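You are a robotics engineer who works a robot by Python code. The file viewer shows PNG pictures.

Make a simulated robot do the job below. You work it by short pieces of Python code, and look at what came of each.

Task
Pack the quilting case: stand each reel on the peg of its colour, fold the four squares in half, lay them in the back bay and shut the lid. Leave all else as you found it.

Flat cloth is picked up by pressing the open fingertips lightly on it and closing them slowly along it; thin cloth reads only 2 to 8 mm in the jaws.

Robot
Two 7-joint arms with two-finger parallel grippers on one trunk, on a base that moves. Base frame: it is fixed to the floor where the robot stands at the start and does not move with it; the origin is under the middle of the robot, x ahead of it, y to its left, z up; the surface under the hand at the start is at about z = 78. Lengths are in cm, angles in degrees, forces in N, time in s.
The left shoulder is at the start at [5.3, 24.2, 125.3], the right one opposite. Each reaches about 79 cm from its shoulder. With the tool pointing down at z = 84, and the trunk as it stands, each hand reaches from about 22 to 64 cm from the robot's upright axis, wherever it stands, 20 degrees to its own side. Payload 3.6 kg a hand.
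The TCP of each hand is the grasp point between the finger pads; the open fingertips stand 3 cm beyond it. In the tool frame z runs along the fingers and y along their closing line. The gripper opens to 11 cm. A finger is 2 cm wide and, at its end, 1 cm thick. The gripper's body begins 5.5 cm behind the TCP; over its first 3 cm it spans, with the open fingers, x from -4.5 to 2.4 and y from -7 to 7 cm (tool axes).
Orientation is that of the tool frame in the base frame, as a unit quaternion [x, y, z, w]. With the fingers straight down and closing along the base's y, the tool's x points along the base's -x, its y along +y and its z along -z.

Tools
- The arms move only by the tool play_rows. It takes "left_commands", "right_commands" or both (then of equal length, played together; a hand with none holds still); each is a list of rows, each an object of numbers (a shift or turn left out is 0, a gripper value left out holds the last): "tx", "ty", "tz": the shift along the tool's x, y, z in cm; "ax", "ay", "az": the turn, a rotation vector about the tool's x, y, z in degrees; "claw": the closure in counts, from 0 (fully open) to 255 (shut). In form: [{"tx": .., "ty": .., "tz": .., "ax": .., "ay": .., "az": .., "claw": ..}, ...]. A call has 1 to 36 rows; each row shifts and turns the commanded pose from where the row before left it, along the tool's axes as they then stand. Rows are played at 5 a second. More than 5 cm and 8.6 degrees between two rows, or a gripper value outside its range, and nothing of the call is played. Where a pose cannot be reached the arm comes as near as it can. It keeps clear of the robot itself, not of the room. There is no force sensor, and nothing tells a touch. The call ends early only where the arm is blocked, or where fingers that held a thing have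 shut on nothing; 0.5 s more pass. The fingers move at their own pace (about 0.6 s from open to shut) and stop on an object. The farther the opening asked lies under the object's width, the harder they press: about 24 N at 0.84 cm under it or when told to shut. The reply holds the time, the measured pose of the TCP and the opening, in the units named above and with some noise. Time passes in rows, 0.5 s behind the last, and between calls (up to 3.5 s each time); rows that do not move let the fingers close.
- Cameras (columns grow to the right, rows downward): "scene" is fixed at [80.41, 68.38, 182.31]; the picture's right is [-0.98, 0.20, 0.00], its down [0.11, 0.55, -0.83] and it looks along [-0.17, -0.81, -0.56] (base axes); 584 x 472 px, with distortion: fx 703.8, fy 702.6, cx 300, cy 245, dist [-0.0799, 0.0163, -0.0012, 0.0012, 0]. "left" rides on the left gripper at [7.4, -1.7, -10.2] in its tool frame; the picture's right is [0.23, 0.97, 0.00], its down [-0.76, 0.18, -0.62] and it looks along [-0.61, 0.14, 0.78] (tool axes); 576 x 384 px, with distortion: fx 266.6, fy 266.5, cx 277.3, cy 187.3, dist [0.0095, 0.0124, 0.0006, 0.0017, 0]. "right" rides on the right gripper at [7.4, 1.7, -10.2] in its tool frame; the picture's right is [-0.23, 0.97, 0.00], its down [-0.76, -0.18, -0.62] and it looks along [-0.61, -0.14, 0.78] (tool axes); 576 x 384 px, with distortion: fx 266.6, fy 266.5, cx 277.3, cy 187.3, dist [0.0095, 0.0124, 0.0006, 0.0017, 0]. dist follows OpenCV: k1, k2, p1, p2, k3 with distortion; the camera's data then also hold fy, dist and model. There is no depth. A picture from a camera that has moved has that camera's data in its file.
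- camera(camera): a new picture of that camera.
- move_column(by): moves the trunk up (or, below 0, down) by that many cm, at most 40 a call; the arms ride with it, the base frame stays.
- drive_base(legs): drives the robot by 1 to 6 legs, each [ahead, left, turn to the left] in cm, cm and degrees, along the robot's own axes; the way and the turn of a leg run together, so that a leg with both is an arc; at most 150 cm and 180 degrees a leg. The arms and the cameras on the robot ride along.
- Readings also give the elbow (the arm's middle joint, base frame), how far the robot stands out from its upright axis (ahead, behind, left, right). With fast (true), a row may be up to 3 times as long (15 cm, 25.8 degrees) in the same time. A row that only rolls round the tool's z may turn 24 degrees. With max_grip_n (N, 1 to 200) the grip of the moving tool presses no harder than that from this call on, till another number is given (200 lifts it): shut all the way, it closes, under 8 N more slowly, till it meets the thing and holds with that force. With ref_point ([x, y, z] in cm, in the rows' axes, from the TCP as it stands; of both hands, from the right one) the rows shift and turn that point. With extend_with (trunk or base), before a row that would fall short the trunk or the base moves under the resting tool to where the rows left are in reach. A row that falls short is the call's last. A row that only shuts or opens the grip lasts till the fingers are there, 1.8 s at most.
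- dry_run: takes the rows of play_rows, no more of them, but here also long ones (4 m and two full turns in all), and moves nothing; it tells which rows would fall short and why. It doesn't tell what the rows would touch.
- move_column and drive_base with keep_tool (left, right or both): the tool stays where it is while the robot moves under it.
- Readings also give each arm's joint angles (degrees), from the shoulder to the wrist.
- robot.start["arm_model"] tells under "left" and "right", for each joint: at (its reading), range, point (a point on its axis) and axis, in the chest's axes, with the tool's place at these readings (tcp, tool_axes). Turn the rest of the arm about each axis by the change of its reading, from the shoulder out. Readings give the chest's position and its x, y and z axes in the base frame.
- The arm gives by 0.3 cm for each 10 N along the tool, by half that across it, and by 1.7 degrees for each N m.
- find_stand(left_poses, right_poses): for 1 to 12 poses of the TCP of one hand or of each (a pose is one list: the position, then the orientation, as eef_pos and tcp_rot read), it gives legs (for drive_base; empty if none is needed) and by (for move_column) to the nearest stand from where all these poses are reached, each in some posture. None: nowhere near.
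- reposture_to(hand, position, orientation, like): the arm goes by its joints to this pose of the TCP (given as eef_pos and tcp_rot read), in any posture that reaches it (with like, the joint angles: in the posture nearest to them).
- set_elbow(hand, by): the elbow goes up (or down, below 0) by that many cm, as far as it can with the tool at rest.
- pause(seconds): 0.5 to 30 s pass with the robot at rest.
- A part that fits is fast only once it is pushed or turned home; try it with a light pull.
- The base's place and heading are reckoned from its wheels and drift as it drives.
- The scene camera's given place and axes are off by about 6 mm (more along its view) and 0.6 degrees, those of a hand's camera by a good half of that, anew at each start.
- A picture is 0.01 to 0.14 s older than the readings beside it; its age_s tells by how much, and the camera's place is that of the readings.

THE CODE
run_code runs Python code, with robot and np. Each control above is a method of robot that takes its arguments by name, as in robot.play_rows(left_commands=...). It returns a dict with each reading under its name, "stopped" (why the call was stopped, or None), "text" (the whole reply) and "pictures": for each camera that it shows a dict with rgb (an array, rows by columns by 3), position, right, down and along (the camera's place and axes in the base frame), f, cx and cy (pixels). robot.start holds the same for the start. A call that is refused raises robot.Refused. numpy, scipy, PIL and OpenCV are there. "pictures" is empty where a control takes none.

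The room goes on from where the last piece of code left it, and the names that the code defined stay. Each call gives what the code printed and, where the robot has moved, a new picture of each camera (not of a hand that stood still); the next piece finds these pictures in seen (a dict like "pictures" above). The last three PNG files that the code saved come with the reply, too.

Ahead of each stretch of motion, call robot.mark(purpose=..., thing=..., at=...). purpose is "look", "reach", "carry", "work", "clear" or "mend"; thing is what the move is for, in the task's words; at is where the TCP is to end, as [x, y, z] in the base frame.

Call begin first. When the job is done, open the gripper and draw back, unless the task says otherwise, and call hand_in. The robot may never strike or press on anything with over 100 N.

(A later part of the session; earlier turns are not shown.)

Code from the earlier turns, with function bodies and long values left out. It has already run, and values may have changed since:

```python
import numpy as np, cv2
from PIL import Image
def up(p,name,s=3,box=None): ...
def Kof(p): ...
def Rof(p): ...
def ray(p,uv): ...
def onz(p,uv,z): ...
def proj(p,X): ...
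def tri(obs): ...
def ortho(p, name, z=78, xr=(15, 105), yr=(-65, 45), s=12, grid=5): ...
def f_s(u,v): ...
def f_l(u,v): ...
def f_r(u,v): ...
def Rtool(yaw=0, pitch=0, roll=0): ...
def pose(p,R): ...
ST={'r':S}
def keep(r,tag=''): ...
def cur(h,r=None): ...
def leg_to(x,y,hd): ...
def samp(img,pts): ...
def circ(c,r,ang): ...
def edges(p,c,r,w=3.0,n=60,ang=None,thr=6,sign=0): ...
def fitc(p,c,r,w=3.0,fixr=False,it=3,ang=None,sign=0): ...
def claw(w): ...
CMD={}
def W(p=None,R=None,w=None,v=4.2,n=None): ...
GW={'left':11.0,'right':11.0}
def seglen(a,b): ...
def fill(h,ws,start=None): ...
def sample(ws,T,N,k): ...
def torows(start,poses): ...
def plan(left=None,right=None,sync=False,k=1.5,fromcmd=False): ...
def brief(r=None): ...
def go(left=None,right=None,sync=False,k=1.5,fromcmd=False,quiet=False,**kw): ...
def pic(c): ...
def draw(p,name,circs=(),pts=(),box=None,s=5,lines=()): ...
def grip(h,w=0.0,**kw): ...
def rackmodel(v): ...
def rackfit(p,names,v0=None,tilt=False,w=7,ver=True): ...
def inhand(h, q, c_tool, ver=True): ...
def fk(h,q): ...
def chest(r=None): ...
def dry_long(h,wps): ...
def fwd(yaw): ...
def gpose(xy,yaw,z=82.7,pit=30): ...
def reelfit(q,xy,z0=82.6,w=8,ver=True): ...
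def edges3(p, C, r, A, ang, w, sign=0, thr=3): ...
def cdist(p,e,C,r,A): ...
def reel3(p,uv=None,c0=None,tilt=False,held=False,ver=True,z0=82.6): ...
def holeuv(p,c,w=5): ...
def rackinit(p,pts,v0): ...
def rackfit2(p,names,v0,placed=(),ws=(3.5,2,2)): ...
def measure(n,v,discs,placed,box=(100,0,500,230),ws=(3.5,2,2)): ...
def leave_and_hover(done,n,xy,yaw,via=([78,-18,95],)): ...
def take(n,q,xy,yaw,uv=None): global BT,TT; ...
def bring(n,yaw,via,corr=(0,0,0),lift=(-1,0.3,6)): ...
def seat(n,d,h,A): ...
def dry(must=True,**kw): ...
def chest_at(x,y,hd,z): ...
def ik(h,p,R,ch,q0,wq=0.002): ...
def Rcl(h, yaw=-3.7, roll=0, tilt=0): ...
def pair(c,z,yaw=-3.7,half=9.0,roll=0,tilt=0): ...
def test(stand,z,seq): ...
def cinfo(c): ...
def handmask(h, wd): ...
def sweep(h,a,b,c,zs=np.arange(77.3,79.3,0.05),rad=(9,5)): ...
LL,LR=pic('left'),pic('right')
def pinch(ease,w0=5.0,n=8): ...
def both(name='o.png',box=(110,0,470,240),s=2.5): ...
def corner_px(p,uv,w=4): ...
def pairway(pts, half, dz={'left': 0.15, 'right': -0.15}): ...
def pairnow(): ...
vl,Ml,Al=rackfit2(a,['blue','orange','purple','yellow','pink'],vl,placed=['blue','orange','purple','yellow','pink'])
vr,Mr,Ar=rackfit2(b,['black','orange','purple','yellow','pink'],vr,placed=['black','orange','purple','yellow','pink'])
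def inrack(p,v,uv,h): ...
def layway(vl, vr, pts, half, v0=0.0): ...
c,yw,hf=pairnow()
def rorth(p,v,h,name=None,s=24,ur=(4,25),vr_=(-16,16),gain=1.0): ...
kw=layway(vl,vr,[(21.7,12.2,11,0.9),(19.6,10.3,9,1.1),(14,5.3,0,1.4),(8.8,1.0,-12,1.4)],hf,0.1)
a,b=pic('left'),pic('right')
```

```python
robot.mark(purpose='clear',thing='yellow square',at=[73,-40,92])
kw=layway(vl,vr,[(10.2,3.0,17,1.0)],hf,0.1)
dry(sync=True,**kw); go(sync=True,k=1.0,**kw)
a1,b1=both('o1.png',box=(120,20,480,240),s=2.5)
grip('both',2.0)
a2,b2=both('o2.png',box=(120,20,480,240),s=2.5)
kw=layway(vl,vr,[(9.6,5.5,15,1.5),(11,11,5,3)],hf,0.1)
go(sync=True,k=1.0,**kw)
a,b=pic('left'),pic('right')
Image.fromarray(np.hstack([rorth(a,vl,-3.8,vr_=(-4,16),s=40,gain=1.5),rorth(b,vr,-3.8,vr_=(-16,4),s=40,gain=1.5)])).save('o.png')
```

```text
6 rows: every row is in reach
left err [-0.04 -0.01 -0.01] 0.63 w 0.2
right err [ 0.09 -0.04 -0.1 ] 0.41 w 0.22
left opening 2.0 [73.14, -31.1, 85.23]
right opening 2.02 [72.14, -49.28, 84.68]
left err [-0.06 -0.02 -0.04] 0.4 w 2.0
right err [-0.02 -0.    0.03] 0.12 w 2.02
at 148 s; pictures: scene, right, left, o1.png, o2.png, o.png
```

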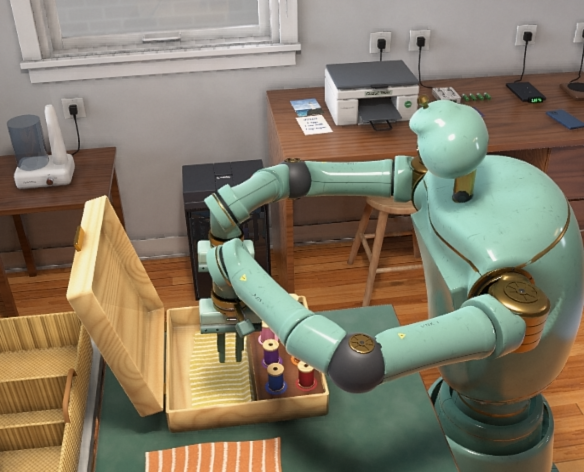

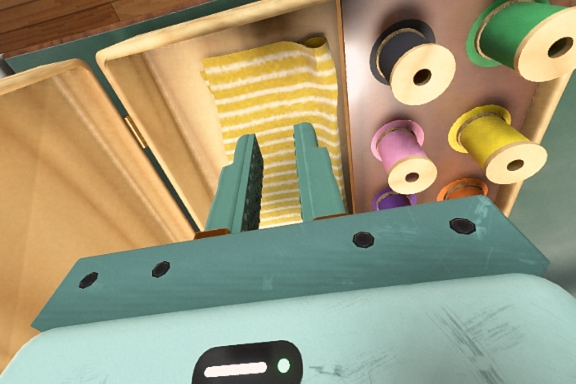

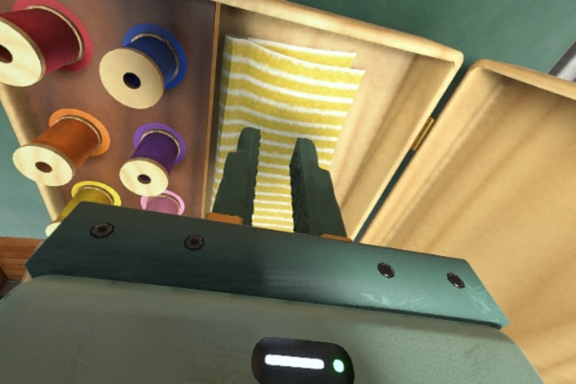

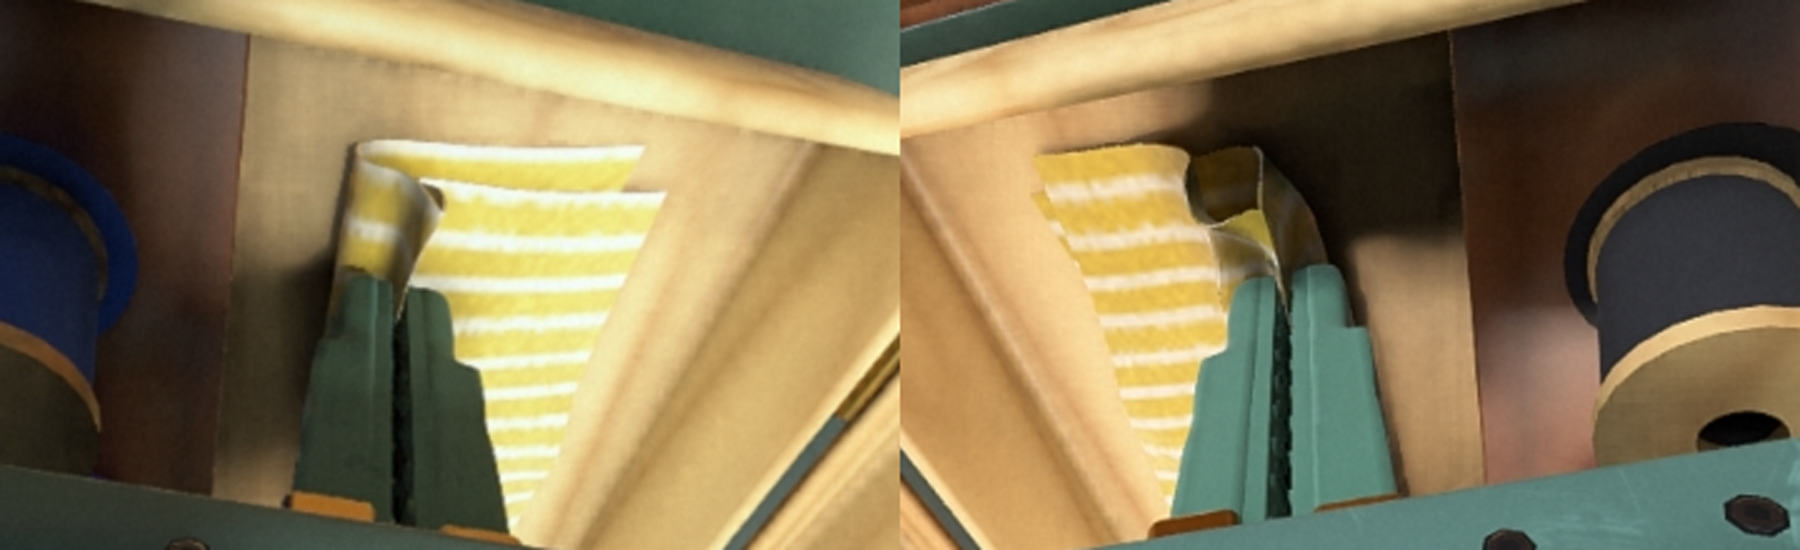

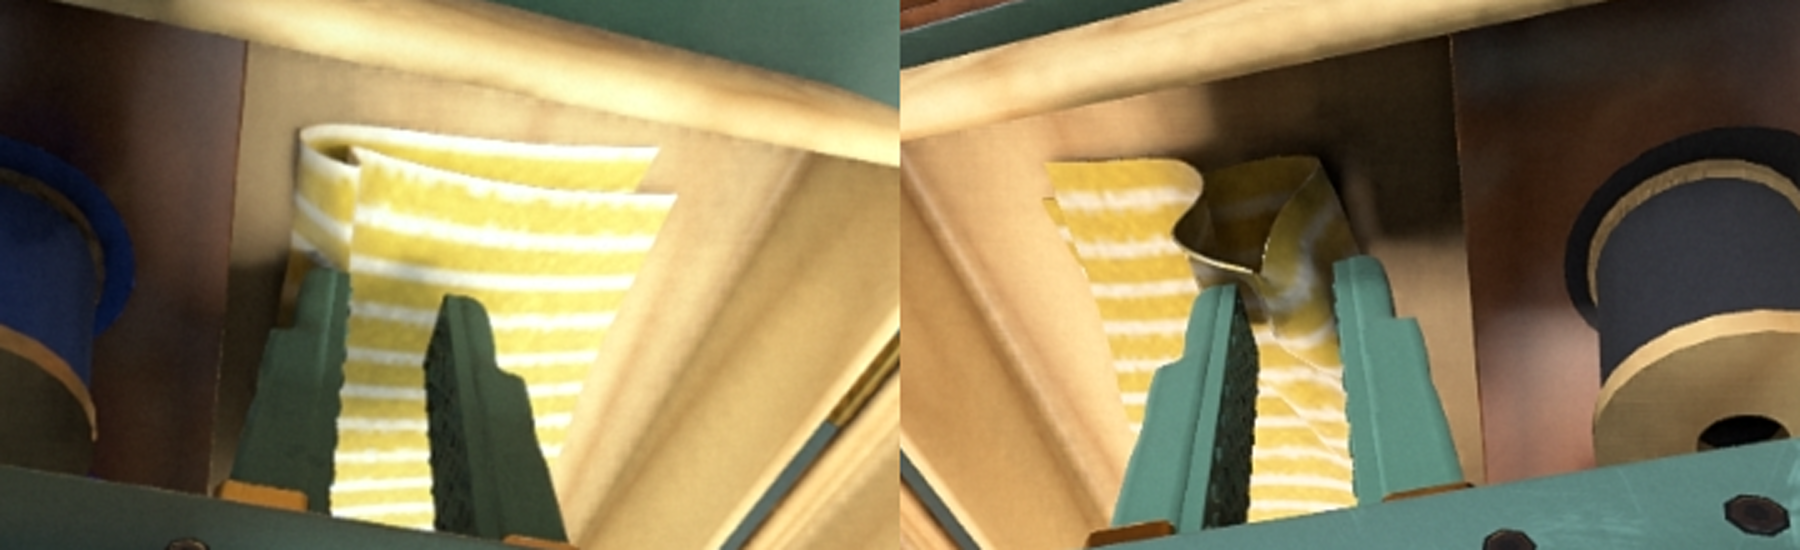

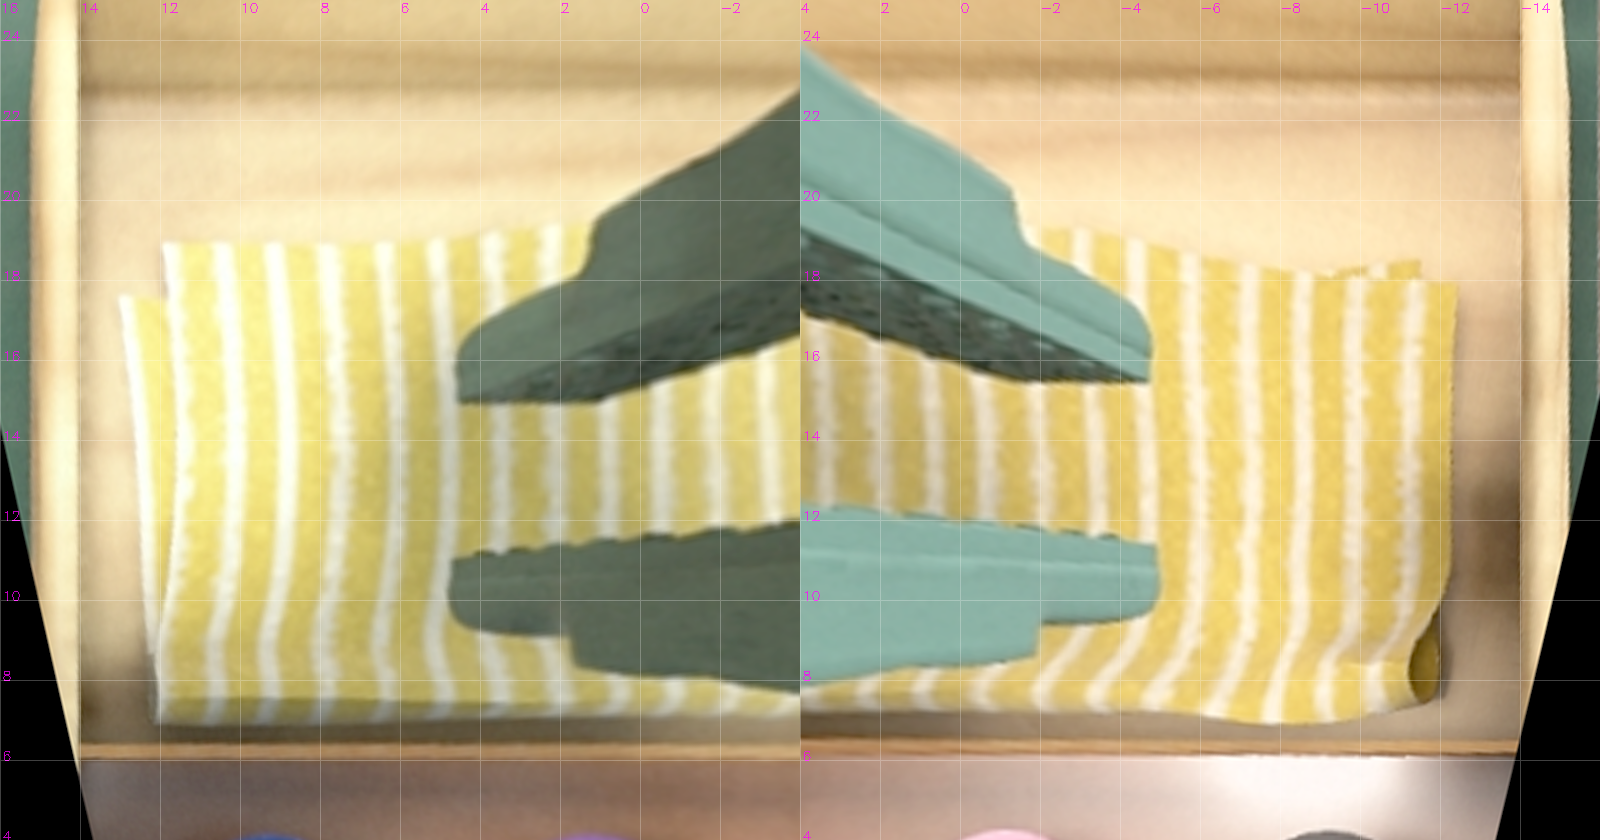

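```python
VB=(vl.copy(),vr.copy())
robot.mark(purpose='reach',thing='orange square',at=[78,-8.7,93])
lg=leg_to(15.3,-7.7,-3.4); print(lg)
r=keep(robot.drive_base(legs=[lg])); brief(); print(pairnow())
def look2(c,zl=78.5,zr=78.2):
    a,b=pic('left'),pic('right'); x0=int(c[0]/2)*2; y0=int(c[1]/2)*2
    A_=ortho(a,None,zl,(x0-16,x0+16),(y0-4,y0+18),s=30,grid=2); B_=ortho(b,None,zr,(x0-16,x0+16),(y0-18,y0+4),s=30,grid=2)
    Image.fromarray(np.hstack([A_,B_])).save('o.png'); return a,b
HL,HRt=look2((81,-8.7))
up(pic('scene'),'s.png',6,(150,280,350,440))
```

```text
[0.45, 31.15, -0.2]
left [76.8, -0.95, 93.17] [0.731, 0.681, 0.03, 0.032] w 2.0 q [112.2, 23.1, -84.5, 82.0, 129.0, -117.6, 7.9] elb [59.51, 23.21, 107.9]
right [75.62, -18.85, 92.87] [-0.683, 0.729, -0.032, 0.03] w 2.02 q [104.6, 16.4, -73.2, 78.7, 126.5, -129.2, 16.8] elb [56.48, -40.79, 104.52]
t 150.7 base [15.22, -8.04, -3.7] chest [25.98, -8.46, 105.4] [-16.8, 59.6]
(array([76.21, -9.9 , 93.02]), np.float64(-3.771583163414576), np.float64(8.969425845615762))
at 151 s; pictures: scene, right, left, o.png, s.png
```

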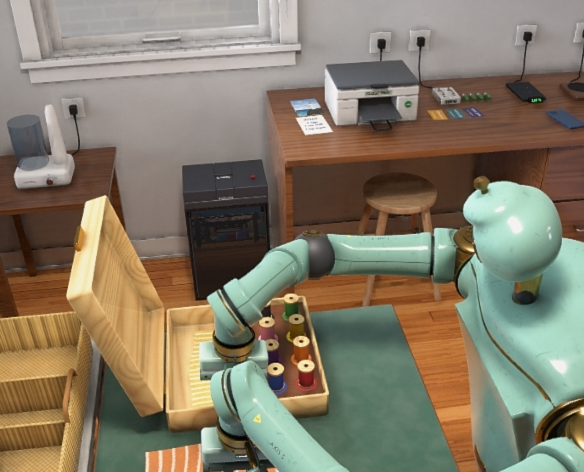

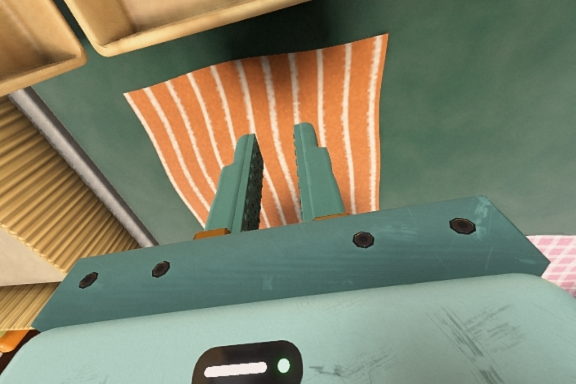

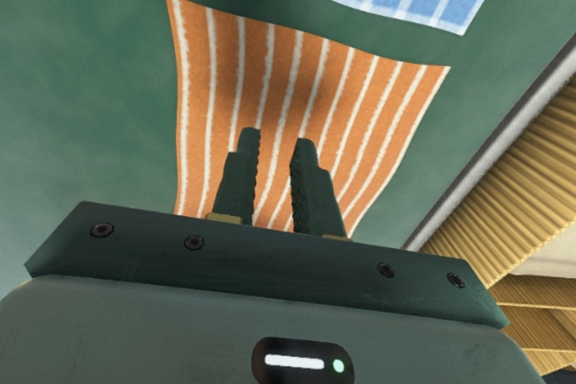

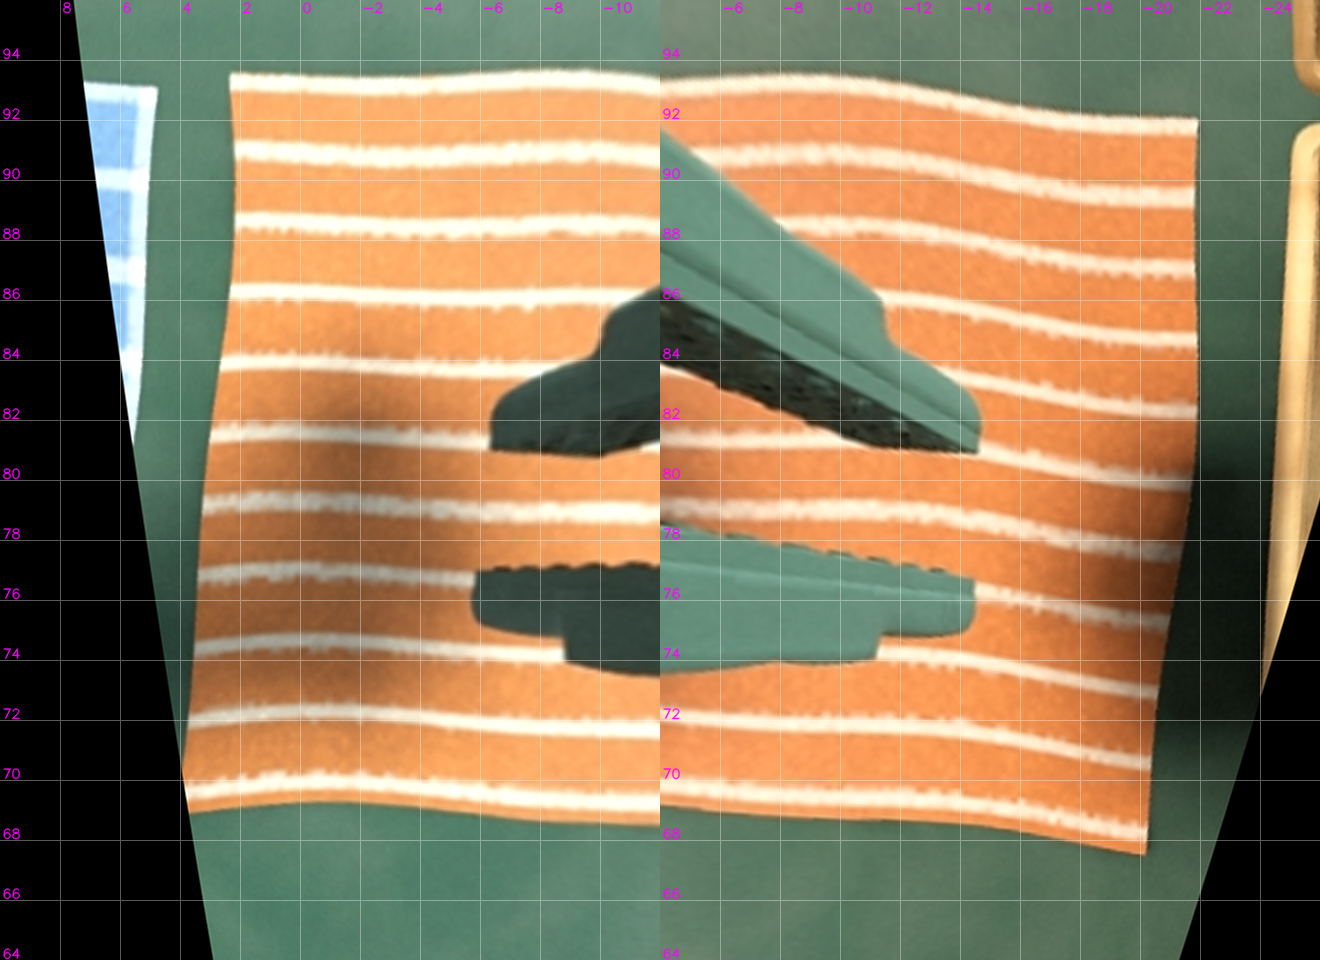

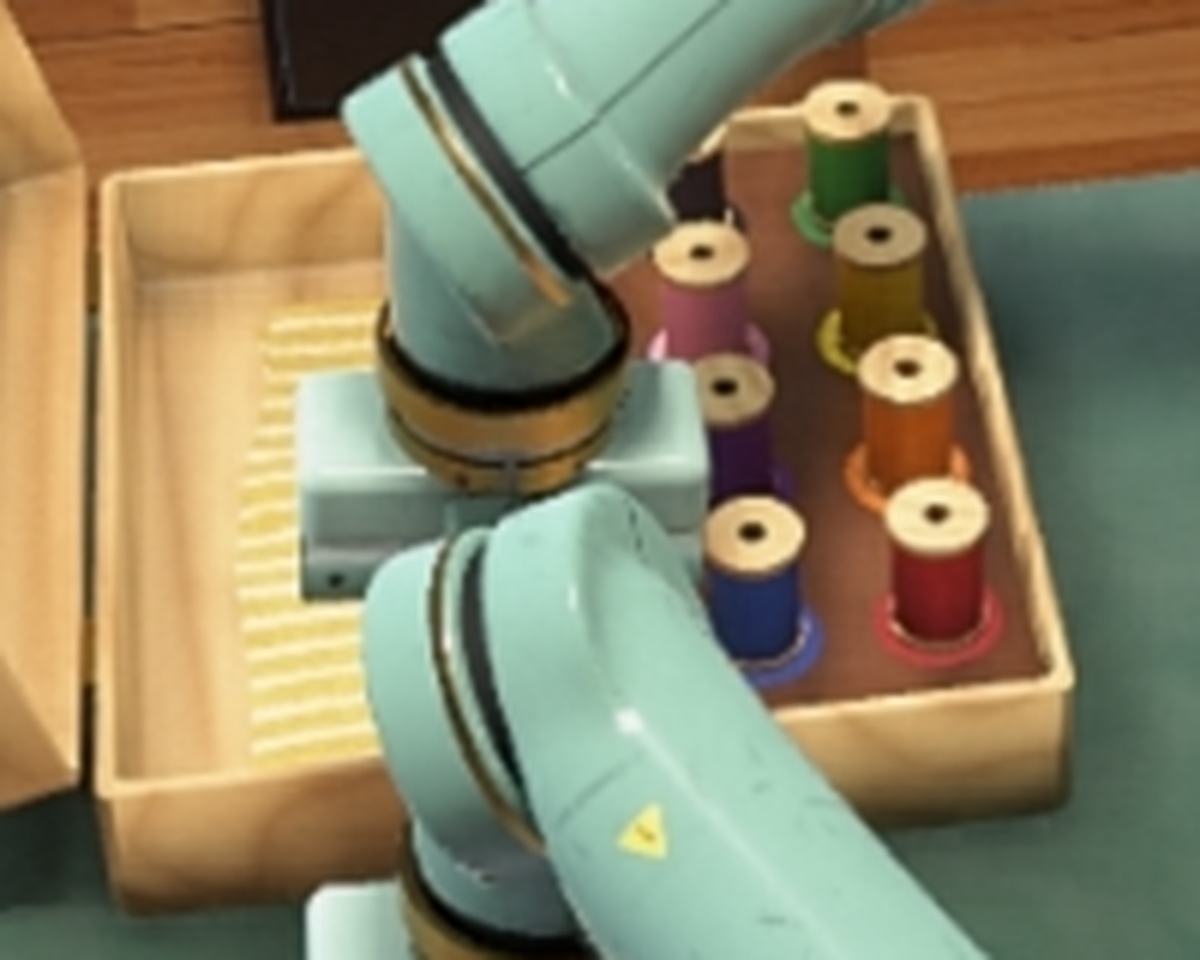

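```python
OFFZ={'left':3.16,'right':3.05}
def touch(name,G,yaw,HL,HRt,z0=(83.0,82.7),via=None):
    RG={h:Rcl(h,yaw) for h in G}; c=(G['left']+G['right'])/2
    robot.mark(purpose='reach',thing=name+' square',at=[c[0],c[1],81.2])
    kw={h:[W(np.r_[G[h],z+4],RG[h],5.0,v=3.5),W(np.r_[G[h],z],RG[h],5.0,v=2.5)] for h,z in zip(('left','right'),z0)}
    dry(sync=True,**kw); go(sync=True,**kw)
    LL,LR=pic('left'),pic('right')
    zs={'left':sweep('left',HL,LL,G['left']+[0,1.5],zs=np.arange(77.3,79.6,0.05)),'right':sweep('right',HRt,LR,G['right']-[0,1.5],zs=np.arange(77.3,79.6,0.05))}
    A_=ortho(LL,None,zs['left'],(c[0]//2*2-16,c[0]//2*2+16),(c[1]//2*2+2,c[1]//2*2+16),s=30,grid=2); B_=ortho(LR,None,zs['right'],(c[0]//2*2-16,c[0]//2*2+16),(c[1]//2*2-14,c[1]//2*2),s=30,grid=2)
    Image.fromarray(np.hstack([A_,B_])).save('o.png')
    return RG,zs
def press(name,G,RG,zs):
    c=(G['left']+G['right'])/2
    robot.mark(purpose='work',thing=name+' square',at=[c[0],c[1],zs['left']+2.9])
    go(**{h:[W(np.r_[G[h],zs[h]+OFFZ[h]-0.27],RG[h],5.0,v=0.7)] for h in G})
    return {h:cur(h)[0][2]-CMD[h][0][2] for h in G}
G={'left':np.array([81.4,-0.4]),'right':np.array([80.15,-18.3])}
RG,zs=touch('orange',G,-4.0,HL,HRt)
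assert 77.8<zs['left']<79 and 77.6<zs['right']<78.9
lag=press('orange',G,RG,zs); print(lag); brief()
```

```text
6 rows: every row is in reach
left err [-0.03 -0.06  0.09] 0.27 w 4.99
right err [-0.04 -0.08 -0.01] 0.24 w 5.0
left z 77.65 ncc 0.83 n 10814 [0.78 0.82 0.83 0.81 0.77 0.7  0.62 0.52 0.41 0.31 0.25 0.22]
right z 77.6 ncc 0.9 n 9974 [0.88 0.89 0.89 0.87 0.83 0.77 0.72 0.67 0.62 0.57 0.54 0.51]
Traceback (most recent call last):
  File "code50", line 20, in <module>
    assert 77.8<zs['left']<79 and 77.6<zs['right']<78.9
           ^^^^^^^^^^^^^^^^^^^^^^^^^^^^^^^^^^^^^^^^^^^^
AssertionError
at 153 s; pictures: scene, right, left, o.png
```

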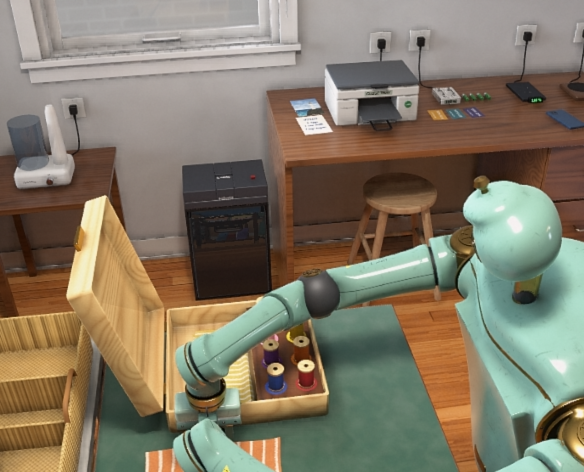

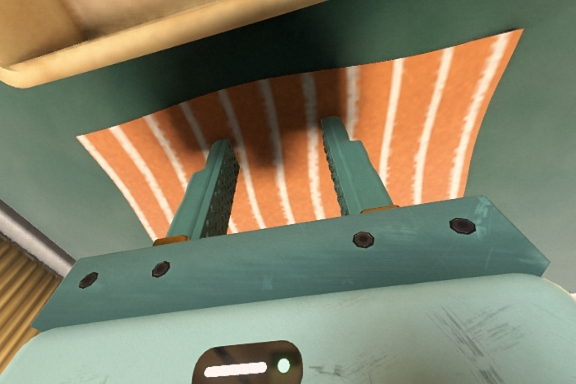

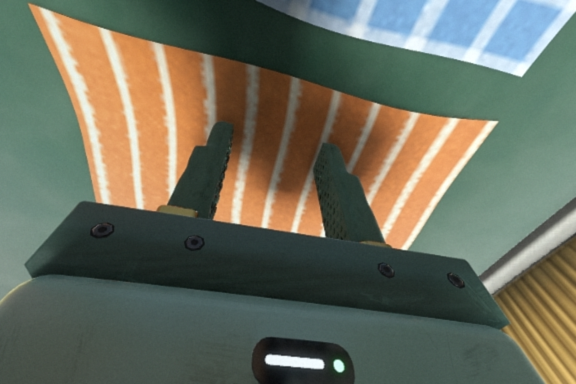

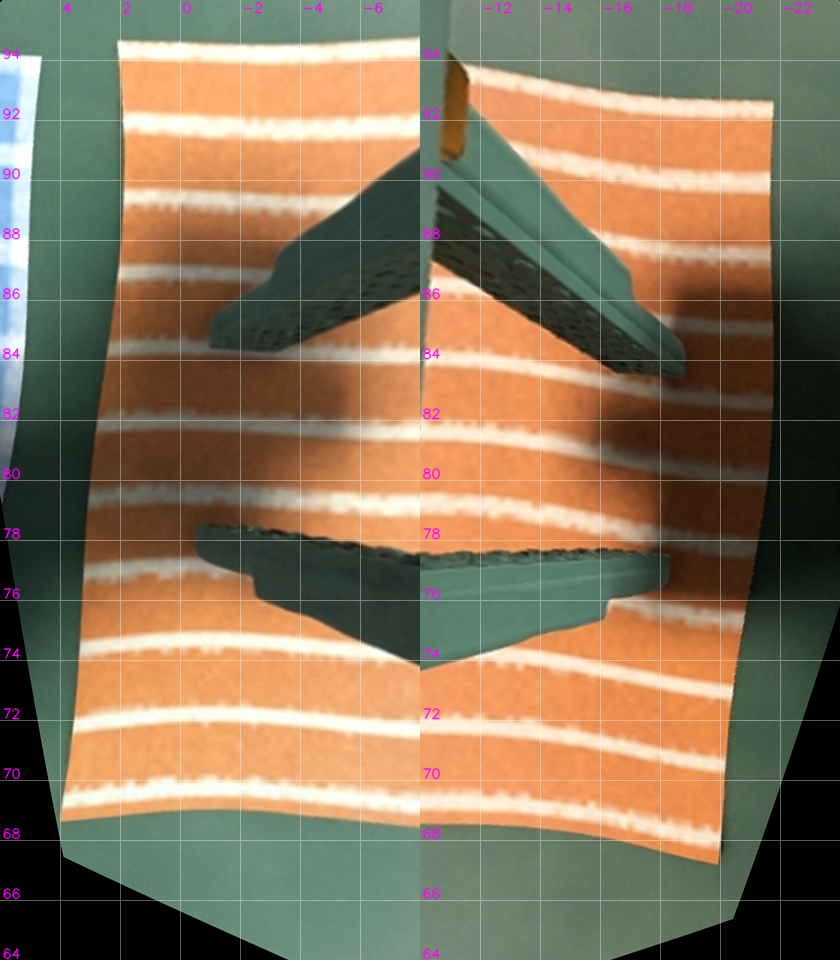

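```python
def side(p,uvs,z): 
    u=[corner_px(p,x,3) for x in uvs]; u=[x if np.linalg.norm(x-np.array(y))<2.5 else np.array(y) for x,y in zip(u,uvs)]
    X=onz(p,u,z); return np.linalg.norm(X[0]-X[1]),X
print('yellow',side(LL,[(24,3),(496,124)],78.2),side(LR,[(525,23),(69,130)],77.95))
a,b=pic('left'),pic('right')
def zside(p,uvs,L):
    d,X=side(p,uvs,78.3); zc=p['position'][2]; z=zc-(zc-78.3)*L/d; print('z',round(z,2),onz(p,uvs,z).round(2).tolist()); return z
zside(a,[(29,4),(497,122)],24.6); zside(b,[(523,29),(77,136)],24.6)
```

```text
yellow (np.float64(24.5345255545687), array([[40.48447136,  6.94712245, 78.2       ],
       [64.88057952,  4.34465225, 78.2       ]])) (np.float64(24.868476718852275), array([[ 38.24440338, -17.7598993 ,  77.95      ],
       [ 62.98110037, -20.31664653,  77.95      ]]))
z 78.53 [[69.33, 4.15, 78.53], [93.82, 2.3, 78.53]]
z 78.13 [[67.58, -20.08, 78.13], [92.01, -21.89, 78.13]]
at 153 s; pictures: none, as the robot has not moved
```

```python
G={'left':np.array([81.62,-0.4]),'right':np.array([80.17,-18.3])}; RG={h:Rcl(h,-4.3) for h in G}
lag=press('orange',G,RG,{'left':78.55,'right':78.13}); print(lag)
assert all(0.12<x<0.6 for x in lag.values())
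pinch({h:max(0,lag[h]-0.25) for h in lag})
a,b=both()
```

```text
left err [-0.02  0.06  0.36] 0.51 w 4.95
right err [ 0.01 -0.06 -0.01] 0.27 w 5.0
{'left': np.float64(0.35999999999999943), 'right': np.float64(-0.009999999999976694)}
Traceback (most recent call last):
  File "code52", line 4, in <module>
    assert all(0.12<x<0.6 for x in lag.values())
           ~~~^^^^^^^^^^^^^^^^^^^^^^^^^^^^^^^^^^
AssertionError
at 155 s; pictures: scene, right, left
```

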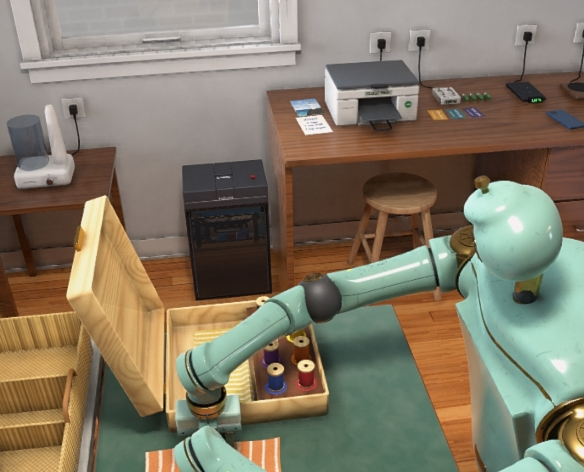

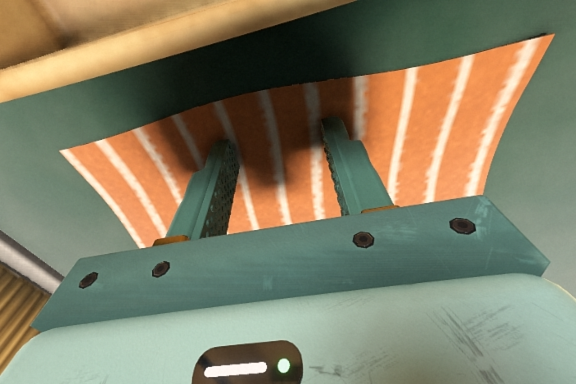

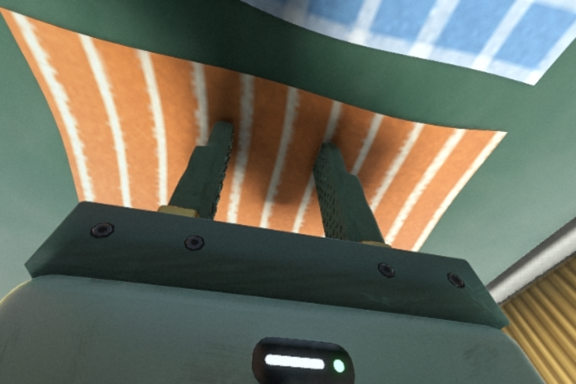

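```python
def settle(lag):
    for i in range(3):
        need=[h for h in lag if lag[h]<0.14]
        if not need: break
        go(fromcmd=True,k=0.5,**{h:[W(CMD[h][0]-[0,0,0.3 if lag[h]<0.07 else 0.15],CMD[h][1],5.0,v=0.5)] for h in need})
        lag={h:cur(h)[0][2]-CMD[h][0][2] for h in lag}; print(lag)
    assert all(0.12<x<0.7 for x in lag.values())
    return lag
lag=settle(lag)
pinch({h:max(0,lag[h]-0.25) for h in lag})
a,b=pic('left'),pic('right')
def pinchview(c,zl,zr):
    a,b=pic('left'),pic('right')
    A_=ortho(a,None,zl,(c[0]//2*2-14,c[0]//2*2+14),(c[1]//2*2+2,c[1]//2*2+16),s=30,grid=2); B_=ortho(b,None,zr,(c[0]//2*2-14,c[0]//2*2+14),(c[1]//2*2-14,c[1]//2*2),s=30,grid=2)
    Image.fromarray(np.hstack([A_,B_])).save('o.png')
pinchview(pairnow()[0],cur('left')[0][2]-3.16,cur('right')[0][2]-3.05)
```

```text
right err [ 0.03 -0.01  0.27] 0.2 w 5.0
{'left': np.float64(0.35999999999999943), 'right': np.float64(0.269999999999996)}
left [81.58, -0.33, 81.79] [0.731, 0.683, 0.0, 0.002] w 0.0 q [98.8, 15.8, -82.5, 60.8, 116.3, -110.1, -10.2] elb [60.09, 19.3, 100.91]
right [80.24, -18.24, 80.9] [-0.681, 0.732, 0.0, -0.001] w 0.67 q [92.7, 5.6, -70.3, 53.7, 107.6, -118.1, -5.2] elb [56.78, -35.02, 98.11]
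t 163.1 base [15.22, -8.08, -3.7] chest [25.87, -8.54, 105.43] [-16.8, 59.6]
at 163 s; pictures: scene, right, left, o.png
```

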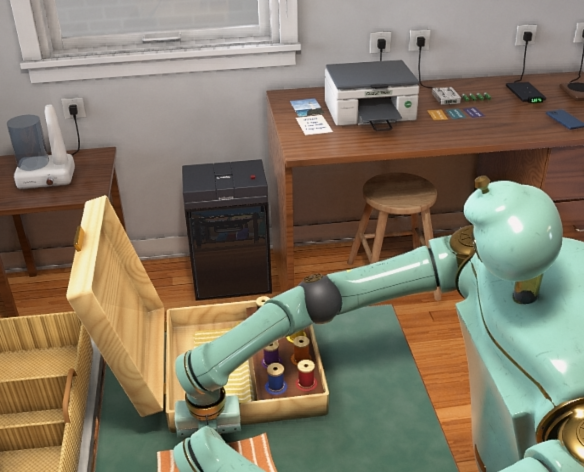

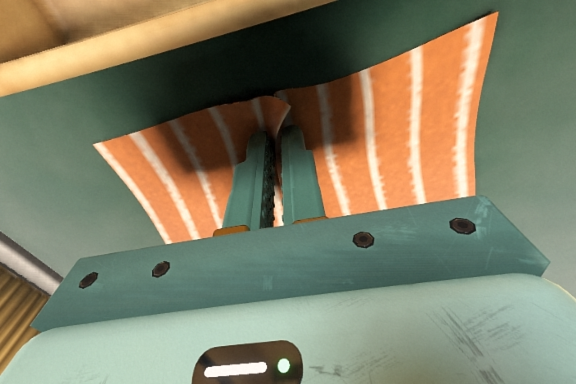

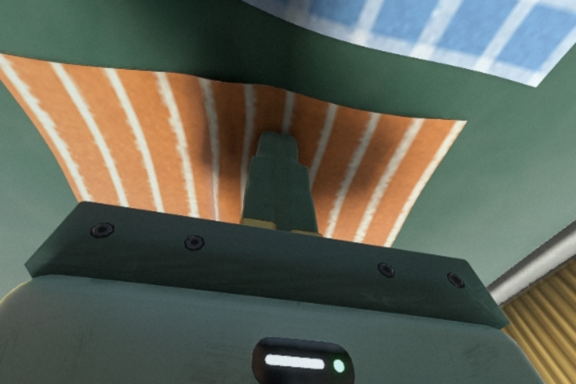

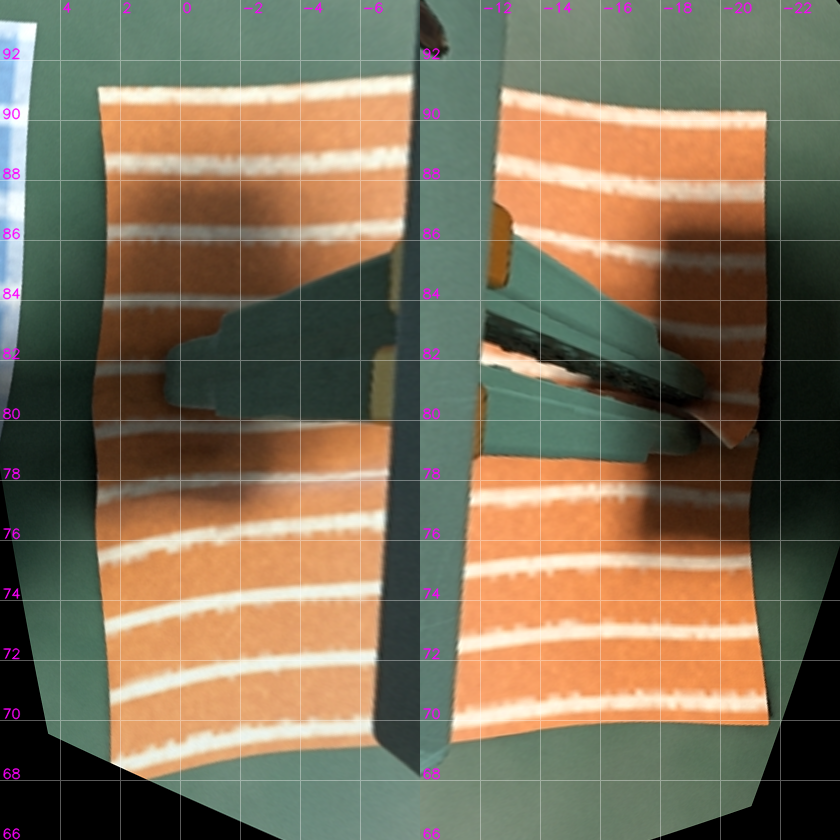

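```python
p,R=cur('left'); gl=np.array([79.55,-0.5]); Rl=Rcl('left',1.5,0,0.8)
robot.mark(purpose='mend',thing='orange square',at=[gl[0],gl[1],81.4])
go(left=[W(p+[0,0,2.2],R,0.0,v=1.5),W(np.r_[gl,84.2],Rl,5.0,n=3.5),W(np.r_[gl,82.6],Rl,5.0,v=1.2),W(np.r_[gl,81.8-0.42+0.25],Rl,5.0,v=0.7)],k=1.0)
brief()
a0=pic('left'); pinchview(pairnow()[0],78.63,77.85)
```

```text
left err [0.02 0.01 0.09] 0.55 w 4.91
left [79.57, -0.49, 81.72] [0.701, 0.713, 0.006, 0.004] w 4.91 q [98.9, 18.9, -84.1, 69.3, 116.4, -109.5, -0.1] elb [59.9, 20.91, 100.91]
right [80.23, -18.23, 80.9] [-0.681, 0.732, 0.0, -0.001] w 0.67 q [92.7, 5.6, -70.3, 53.7, 107.5, -118.0, -5.3] elb [56.78, -35.02, 98.11]
t 165.2 base [15.22, -8.08, -3.7] chest [25.85, -8.53, 105.44] [-16.8, 59.6]
at 165 s; pictures: scene, left, o.png
```

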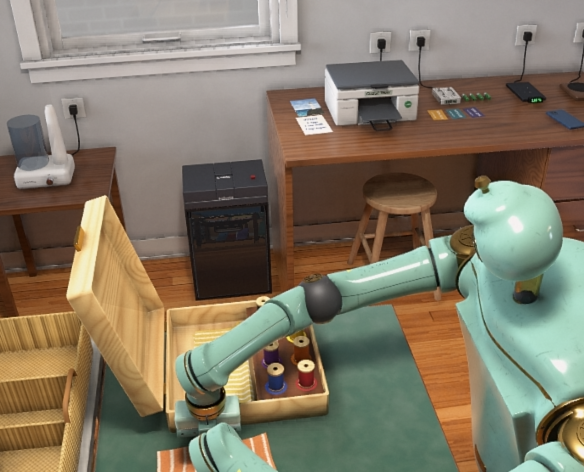

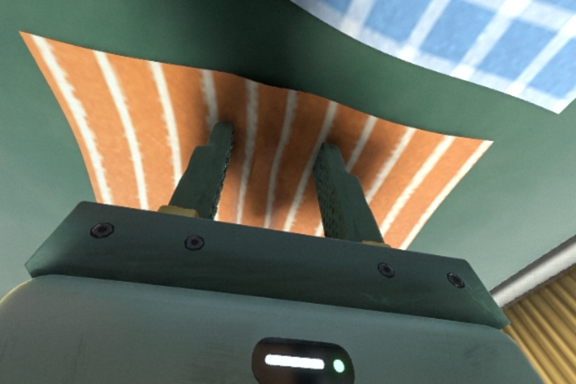

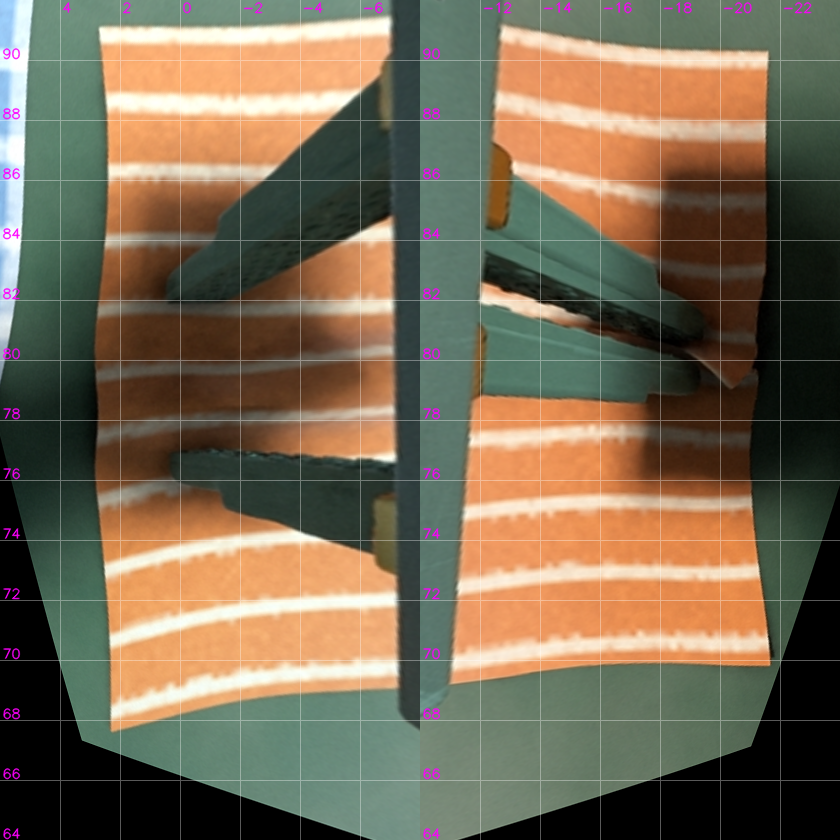

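```python
def shifts(h,a,b,c,z,yaw=0):
    # how far the front and back half of the cloth moved between pictures a and b
    out=[]
    for s in(-1,1):
        x0,x1=sorted((c[0]+s*5.5,c[0]+s*14)); y0,y1=(c[1]-2.5,c[1]+5) if h=='left' else (c[1]-5,c[1]+2.5)
        A=ortho(a,None,z,(x0,x1),(y0,y1),s=20,grid=0).astype(np.float32); B=ortho(b,None,z,(x0,x1),(y0,y1),s=20,grid=0).astype(np.float32)
        f=lambda I:(I[...,0]>np.maximum(I[...,1]*0.8,70)).astype(float)
        m=(A.sum(2)>0)&(B.sum(2)>0); cols=m.all(0)&(f(A).sum(0)>40)&(f(B).sum(0)>40)
        out.append(round(float(np.median((f(A).sum(0)-f(B).sum(0))[cols])/20),2) if cols.any() else None)
    return out
def close_to(hs,w0,w1,step=0.45,last=False,ease=None):
    n=max(1,int(round((w0-w1)/step))); cm={}
    for h in hs:
        rows=[dict(claw=claw(w)) for w in np.linspace(w0,w1,n+1)[1:]]+([dict(claw=255.0)] if last else [])
        if ease: rows[0]['tz']=-float(ease[h])
        cm[h+'_commands']=rows; GW[h]=0.0 if last else w1
    r=keep(robot.play_rows(**cm)); print({h:r[h+'_gripper_width'] for h in hs})
robot.mark(purpose='mend',thing='orange square',at=[gl[0],gl[1],81.4])
close_to(['left'],5.0,3.65)
a1=pic('left'); print(shifts('left',a0,a1,gl,78.63)); pinchview(pairnow()[0],78.63,77.85); brief()
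```

```text
{'left': 3.56}
[0.6, 0.7]
left [79.55, -0.5, 81.72] [0.698, 0.716, 0.005, 0.006] w 3.56 q [98.9, 19.1, -84.1, 69.5, 116.4, -109.3, 0.4] elb [59.9, 21.01, 100.88]
right [80.24, -18.23, 80.9] [-0.681, 0.732, 0.0, -0.001] w 0.67 q [92.7, 5.6, -70.3, 53.7, 107.5, -118.0, -5.3] elb [56.78, -35.02, 98.11]
t 166.6 base [15.22, -8.08, -3.7] chest [25.87, -8.54, 105.43] [-16.8, 59.6]
at 167 s; pictures: scene, left, o.png
```

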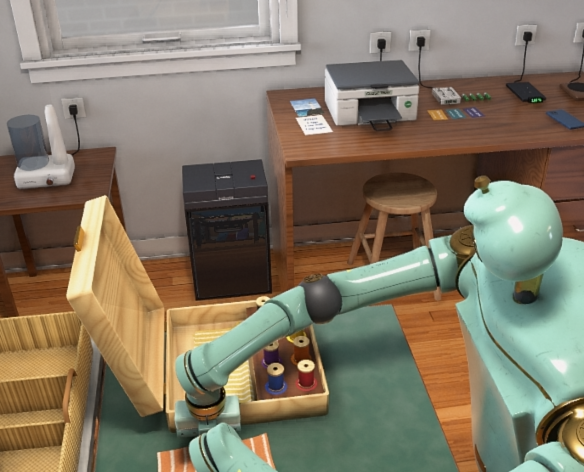

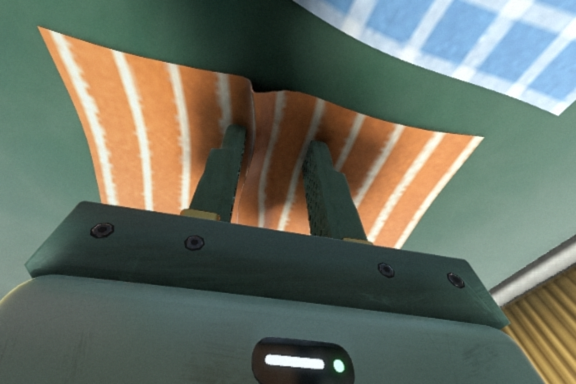

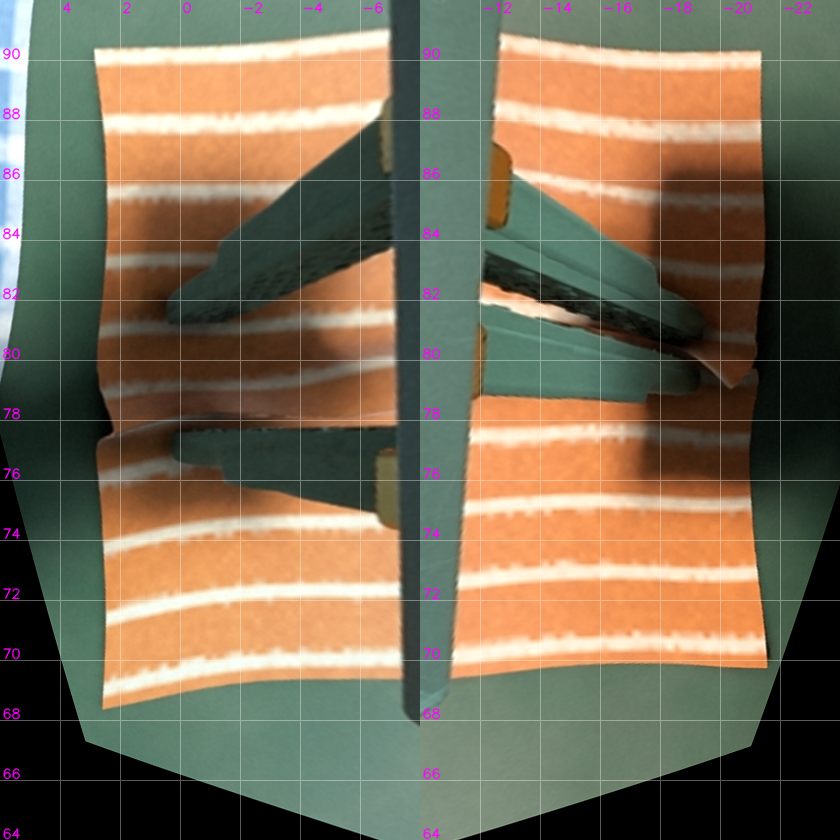

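```python
close_to(['left'],3.65,1.4,last=True)
pinchview(pairnow()[0],78.6,77.85)
assert ST['r']['left_gripper_width']>0.12
def lift(name,to,yaw1,dz=None,mid=()):
    c,yw,hf=pairnow(); dzs=(cur('left')[0][2]-cur('right')[0][2])/2
    pts=[(c[0],c[1],c[2]+4,yw,0,1.5),(c[0],c[1],93,yw+(yaw1-yw)*0.5,0,2.5)]+list(mid)+[(to[0],to[1],100.3,yaw1,6,3)]
    kw=pairway(pts,hf,{'left':0.22,'right':-0.22})
    for h in kw:
        p,R=cur(h); kw[h][0]['p']=p+[0,0,4]; kw[h][0]['R']=R
    dry(sync=True,**kw)
    robot.mark(purpose='work',thing=name+' square',at=[to[0],to[1],100.3])
    go(sync=True,k=2,**kw); brief()
lift('orange',(81.5,-9.3),-3.7)
a,b=both('o2.png')
```

```text
{'left': 0.2}
10 rows: every row is in reach
left err [ 0.12 -0.03 -0.36] 0.51 w 0.2
right err [-0.1  -0.14 -0.25] 0.38 w 0.2
left [82.19, -0.49, 100.16] [0.727, 0.685, 0.034, 0.035] w 0.2 q [118.1, 14.4, -81.2, 58.3, 134.2, -126.9, -0.6] elb [59.81, 18.51, 111.29]
right [80.83, -18.28, 99.83] [-0.682, 0.73, -0.038, 0.033] w 0.2 q [113.1, 5.1, -69.8, 52.8, 128.0, -135.1, 6.7] elb [57.21, -34.79, 109.18]
t 172.6 base [15.22, -8.08, -3.7] chest [25.93, -8.57, 105.42] [-16.8, 59.6]
at 173 s; pictures: scene, right, left, o.png, o2.png
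```

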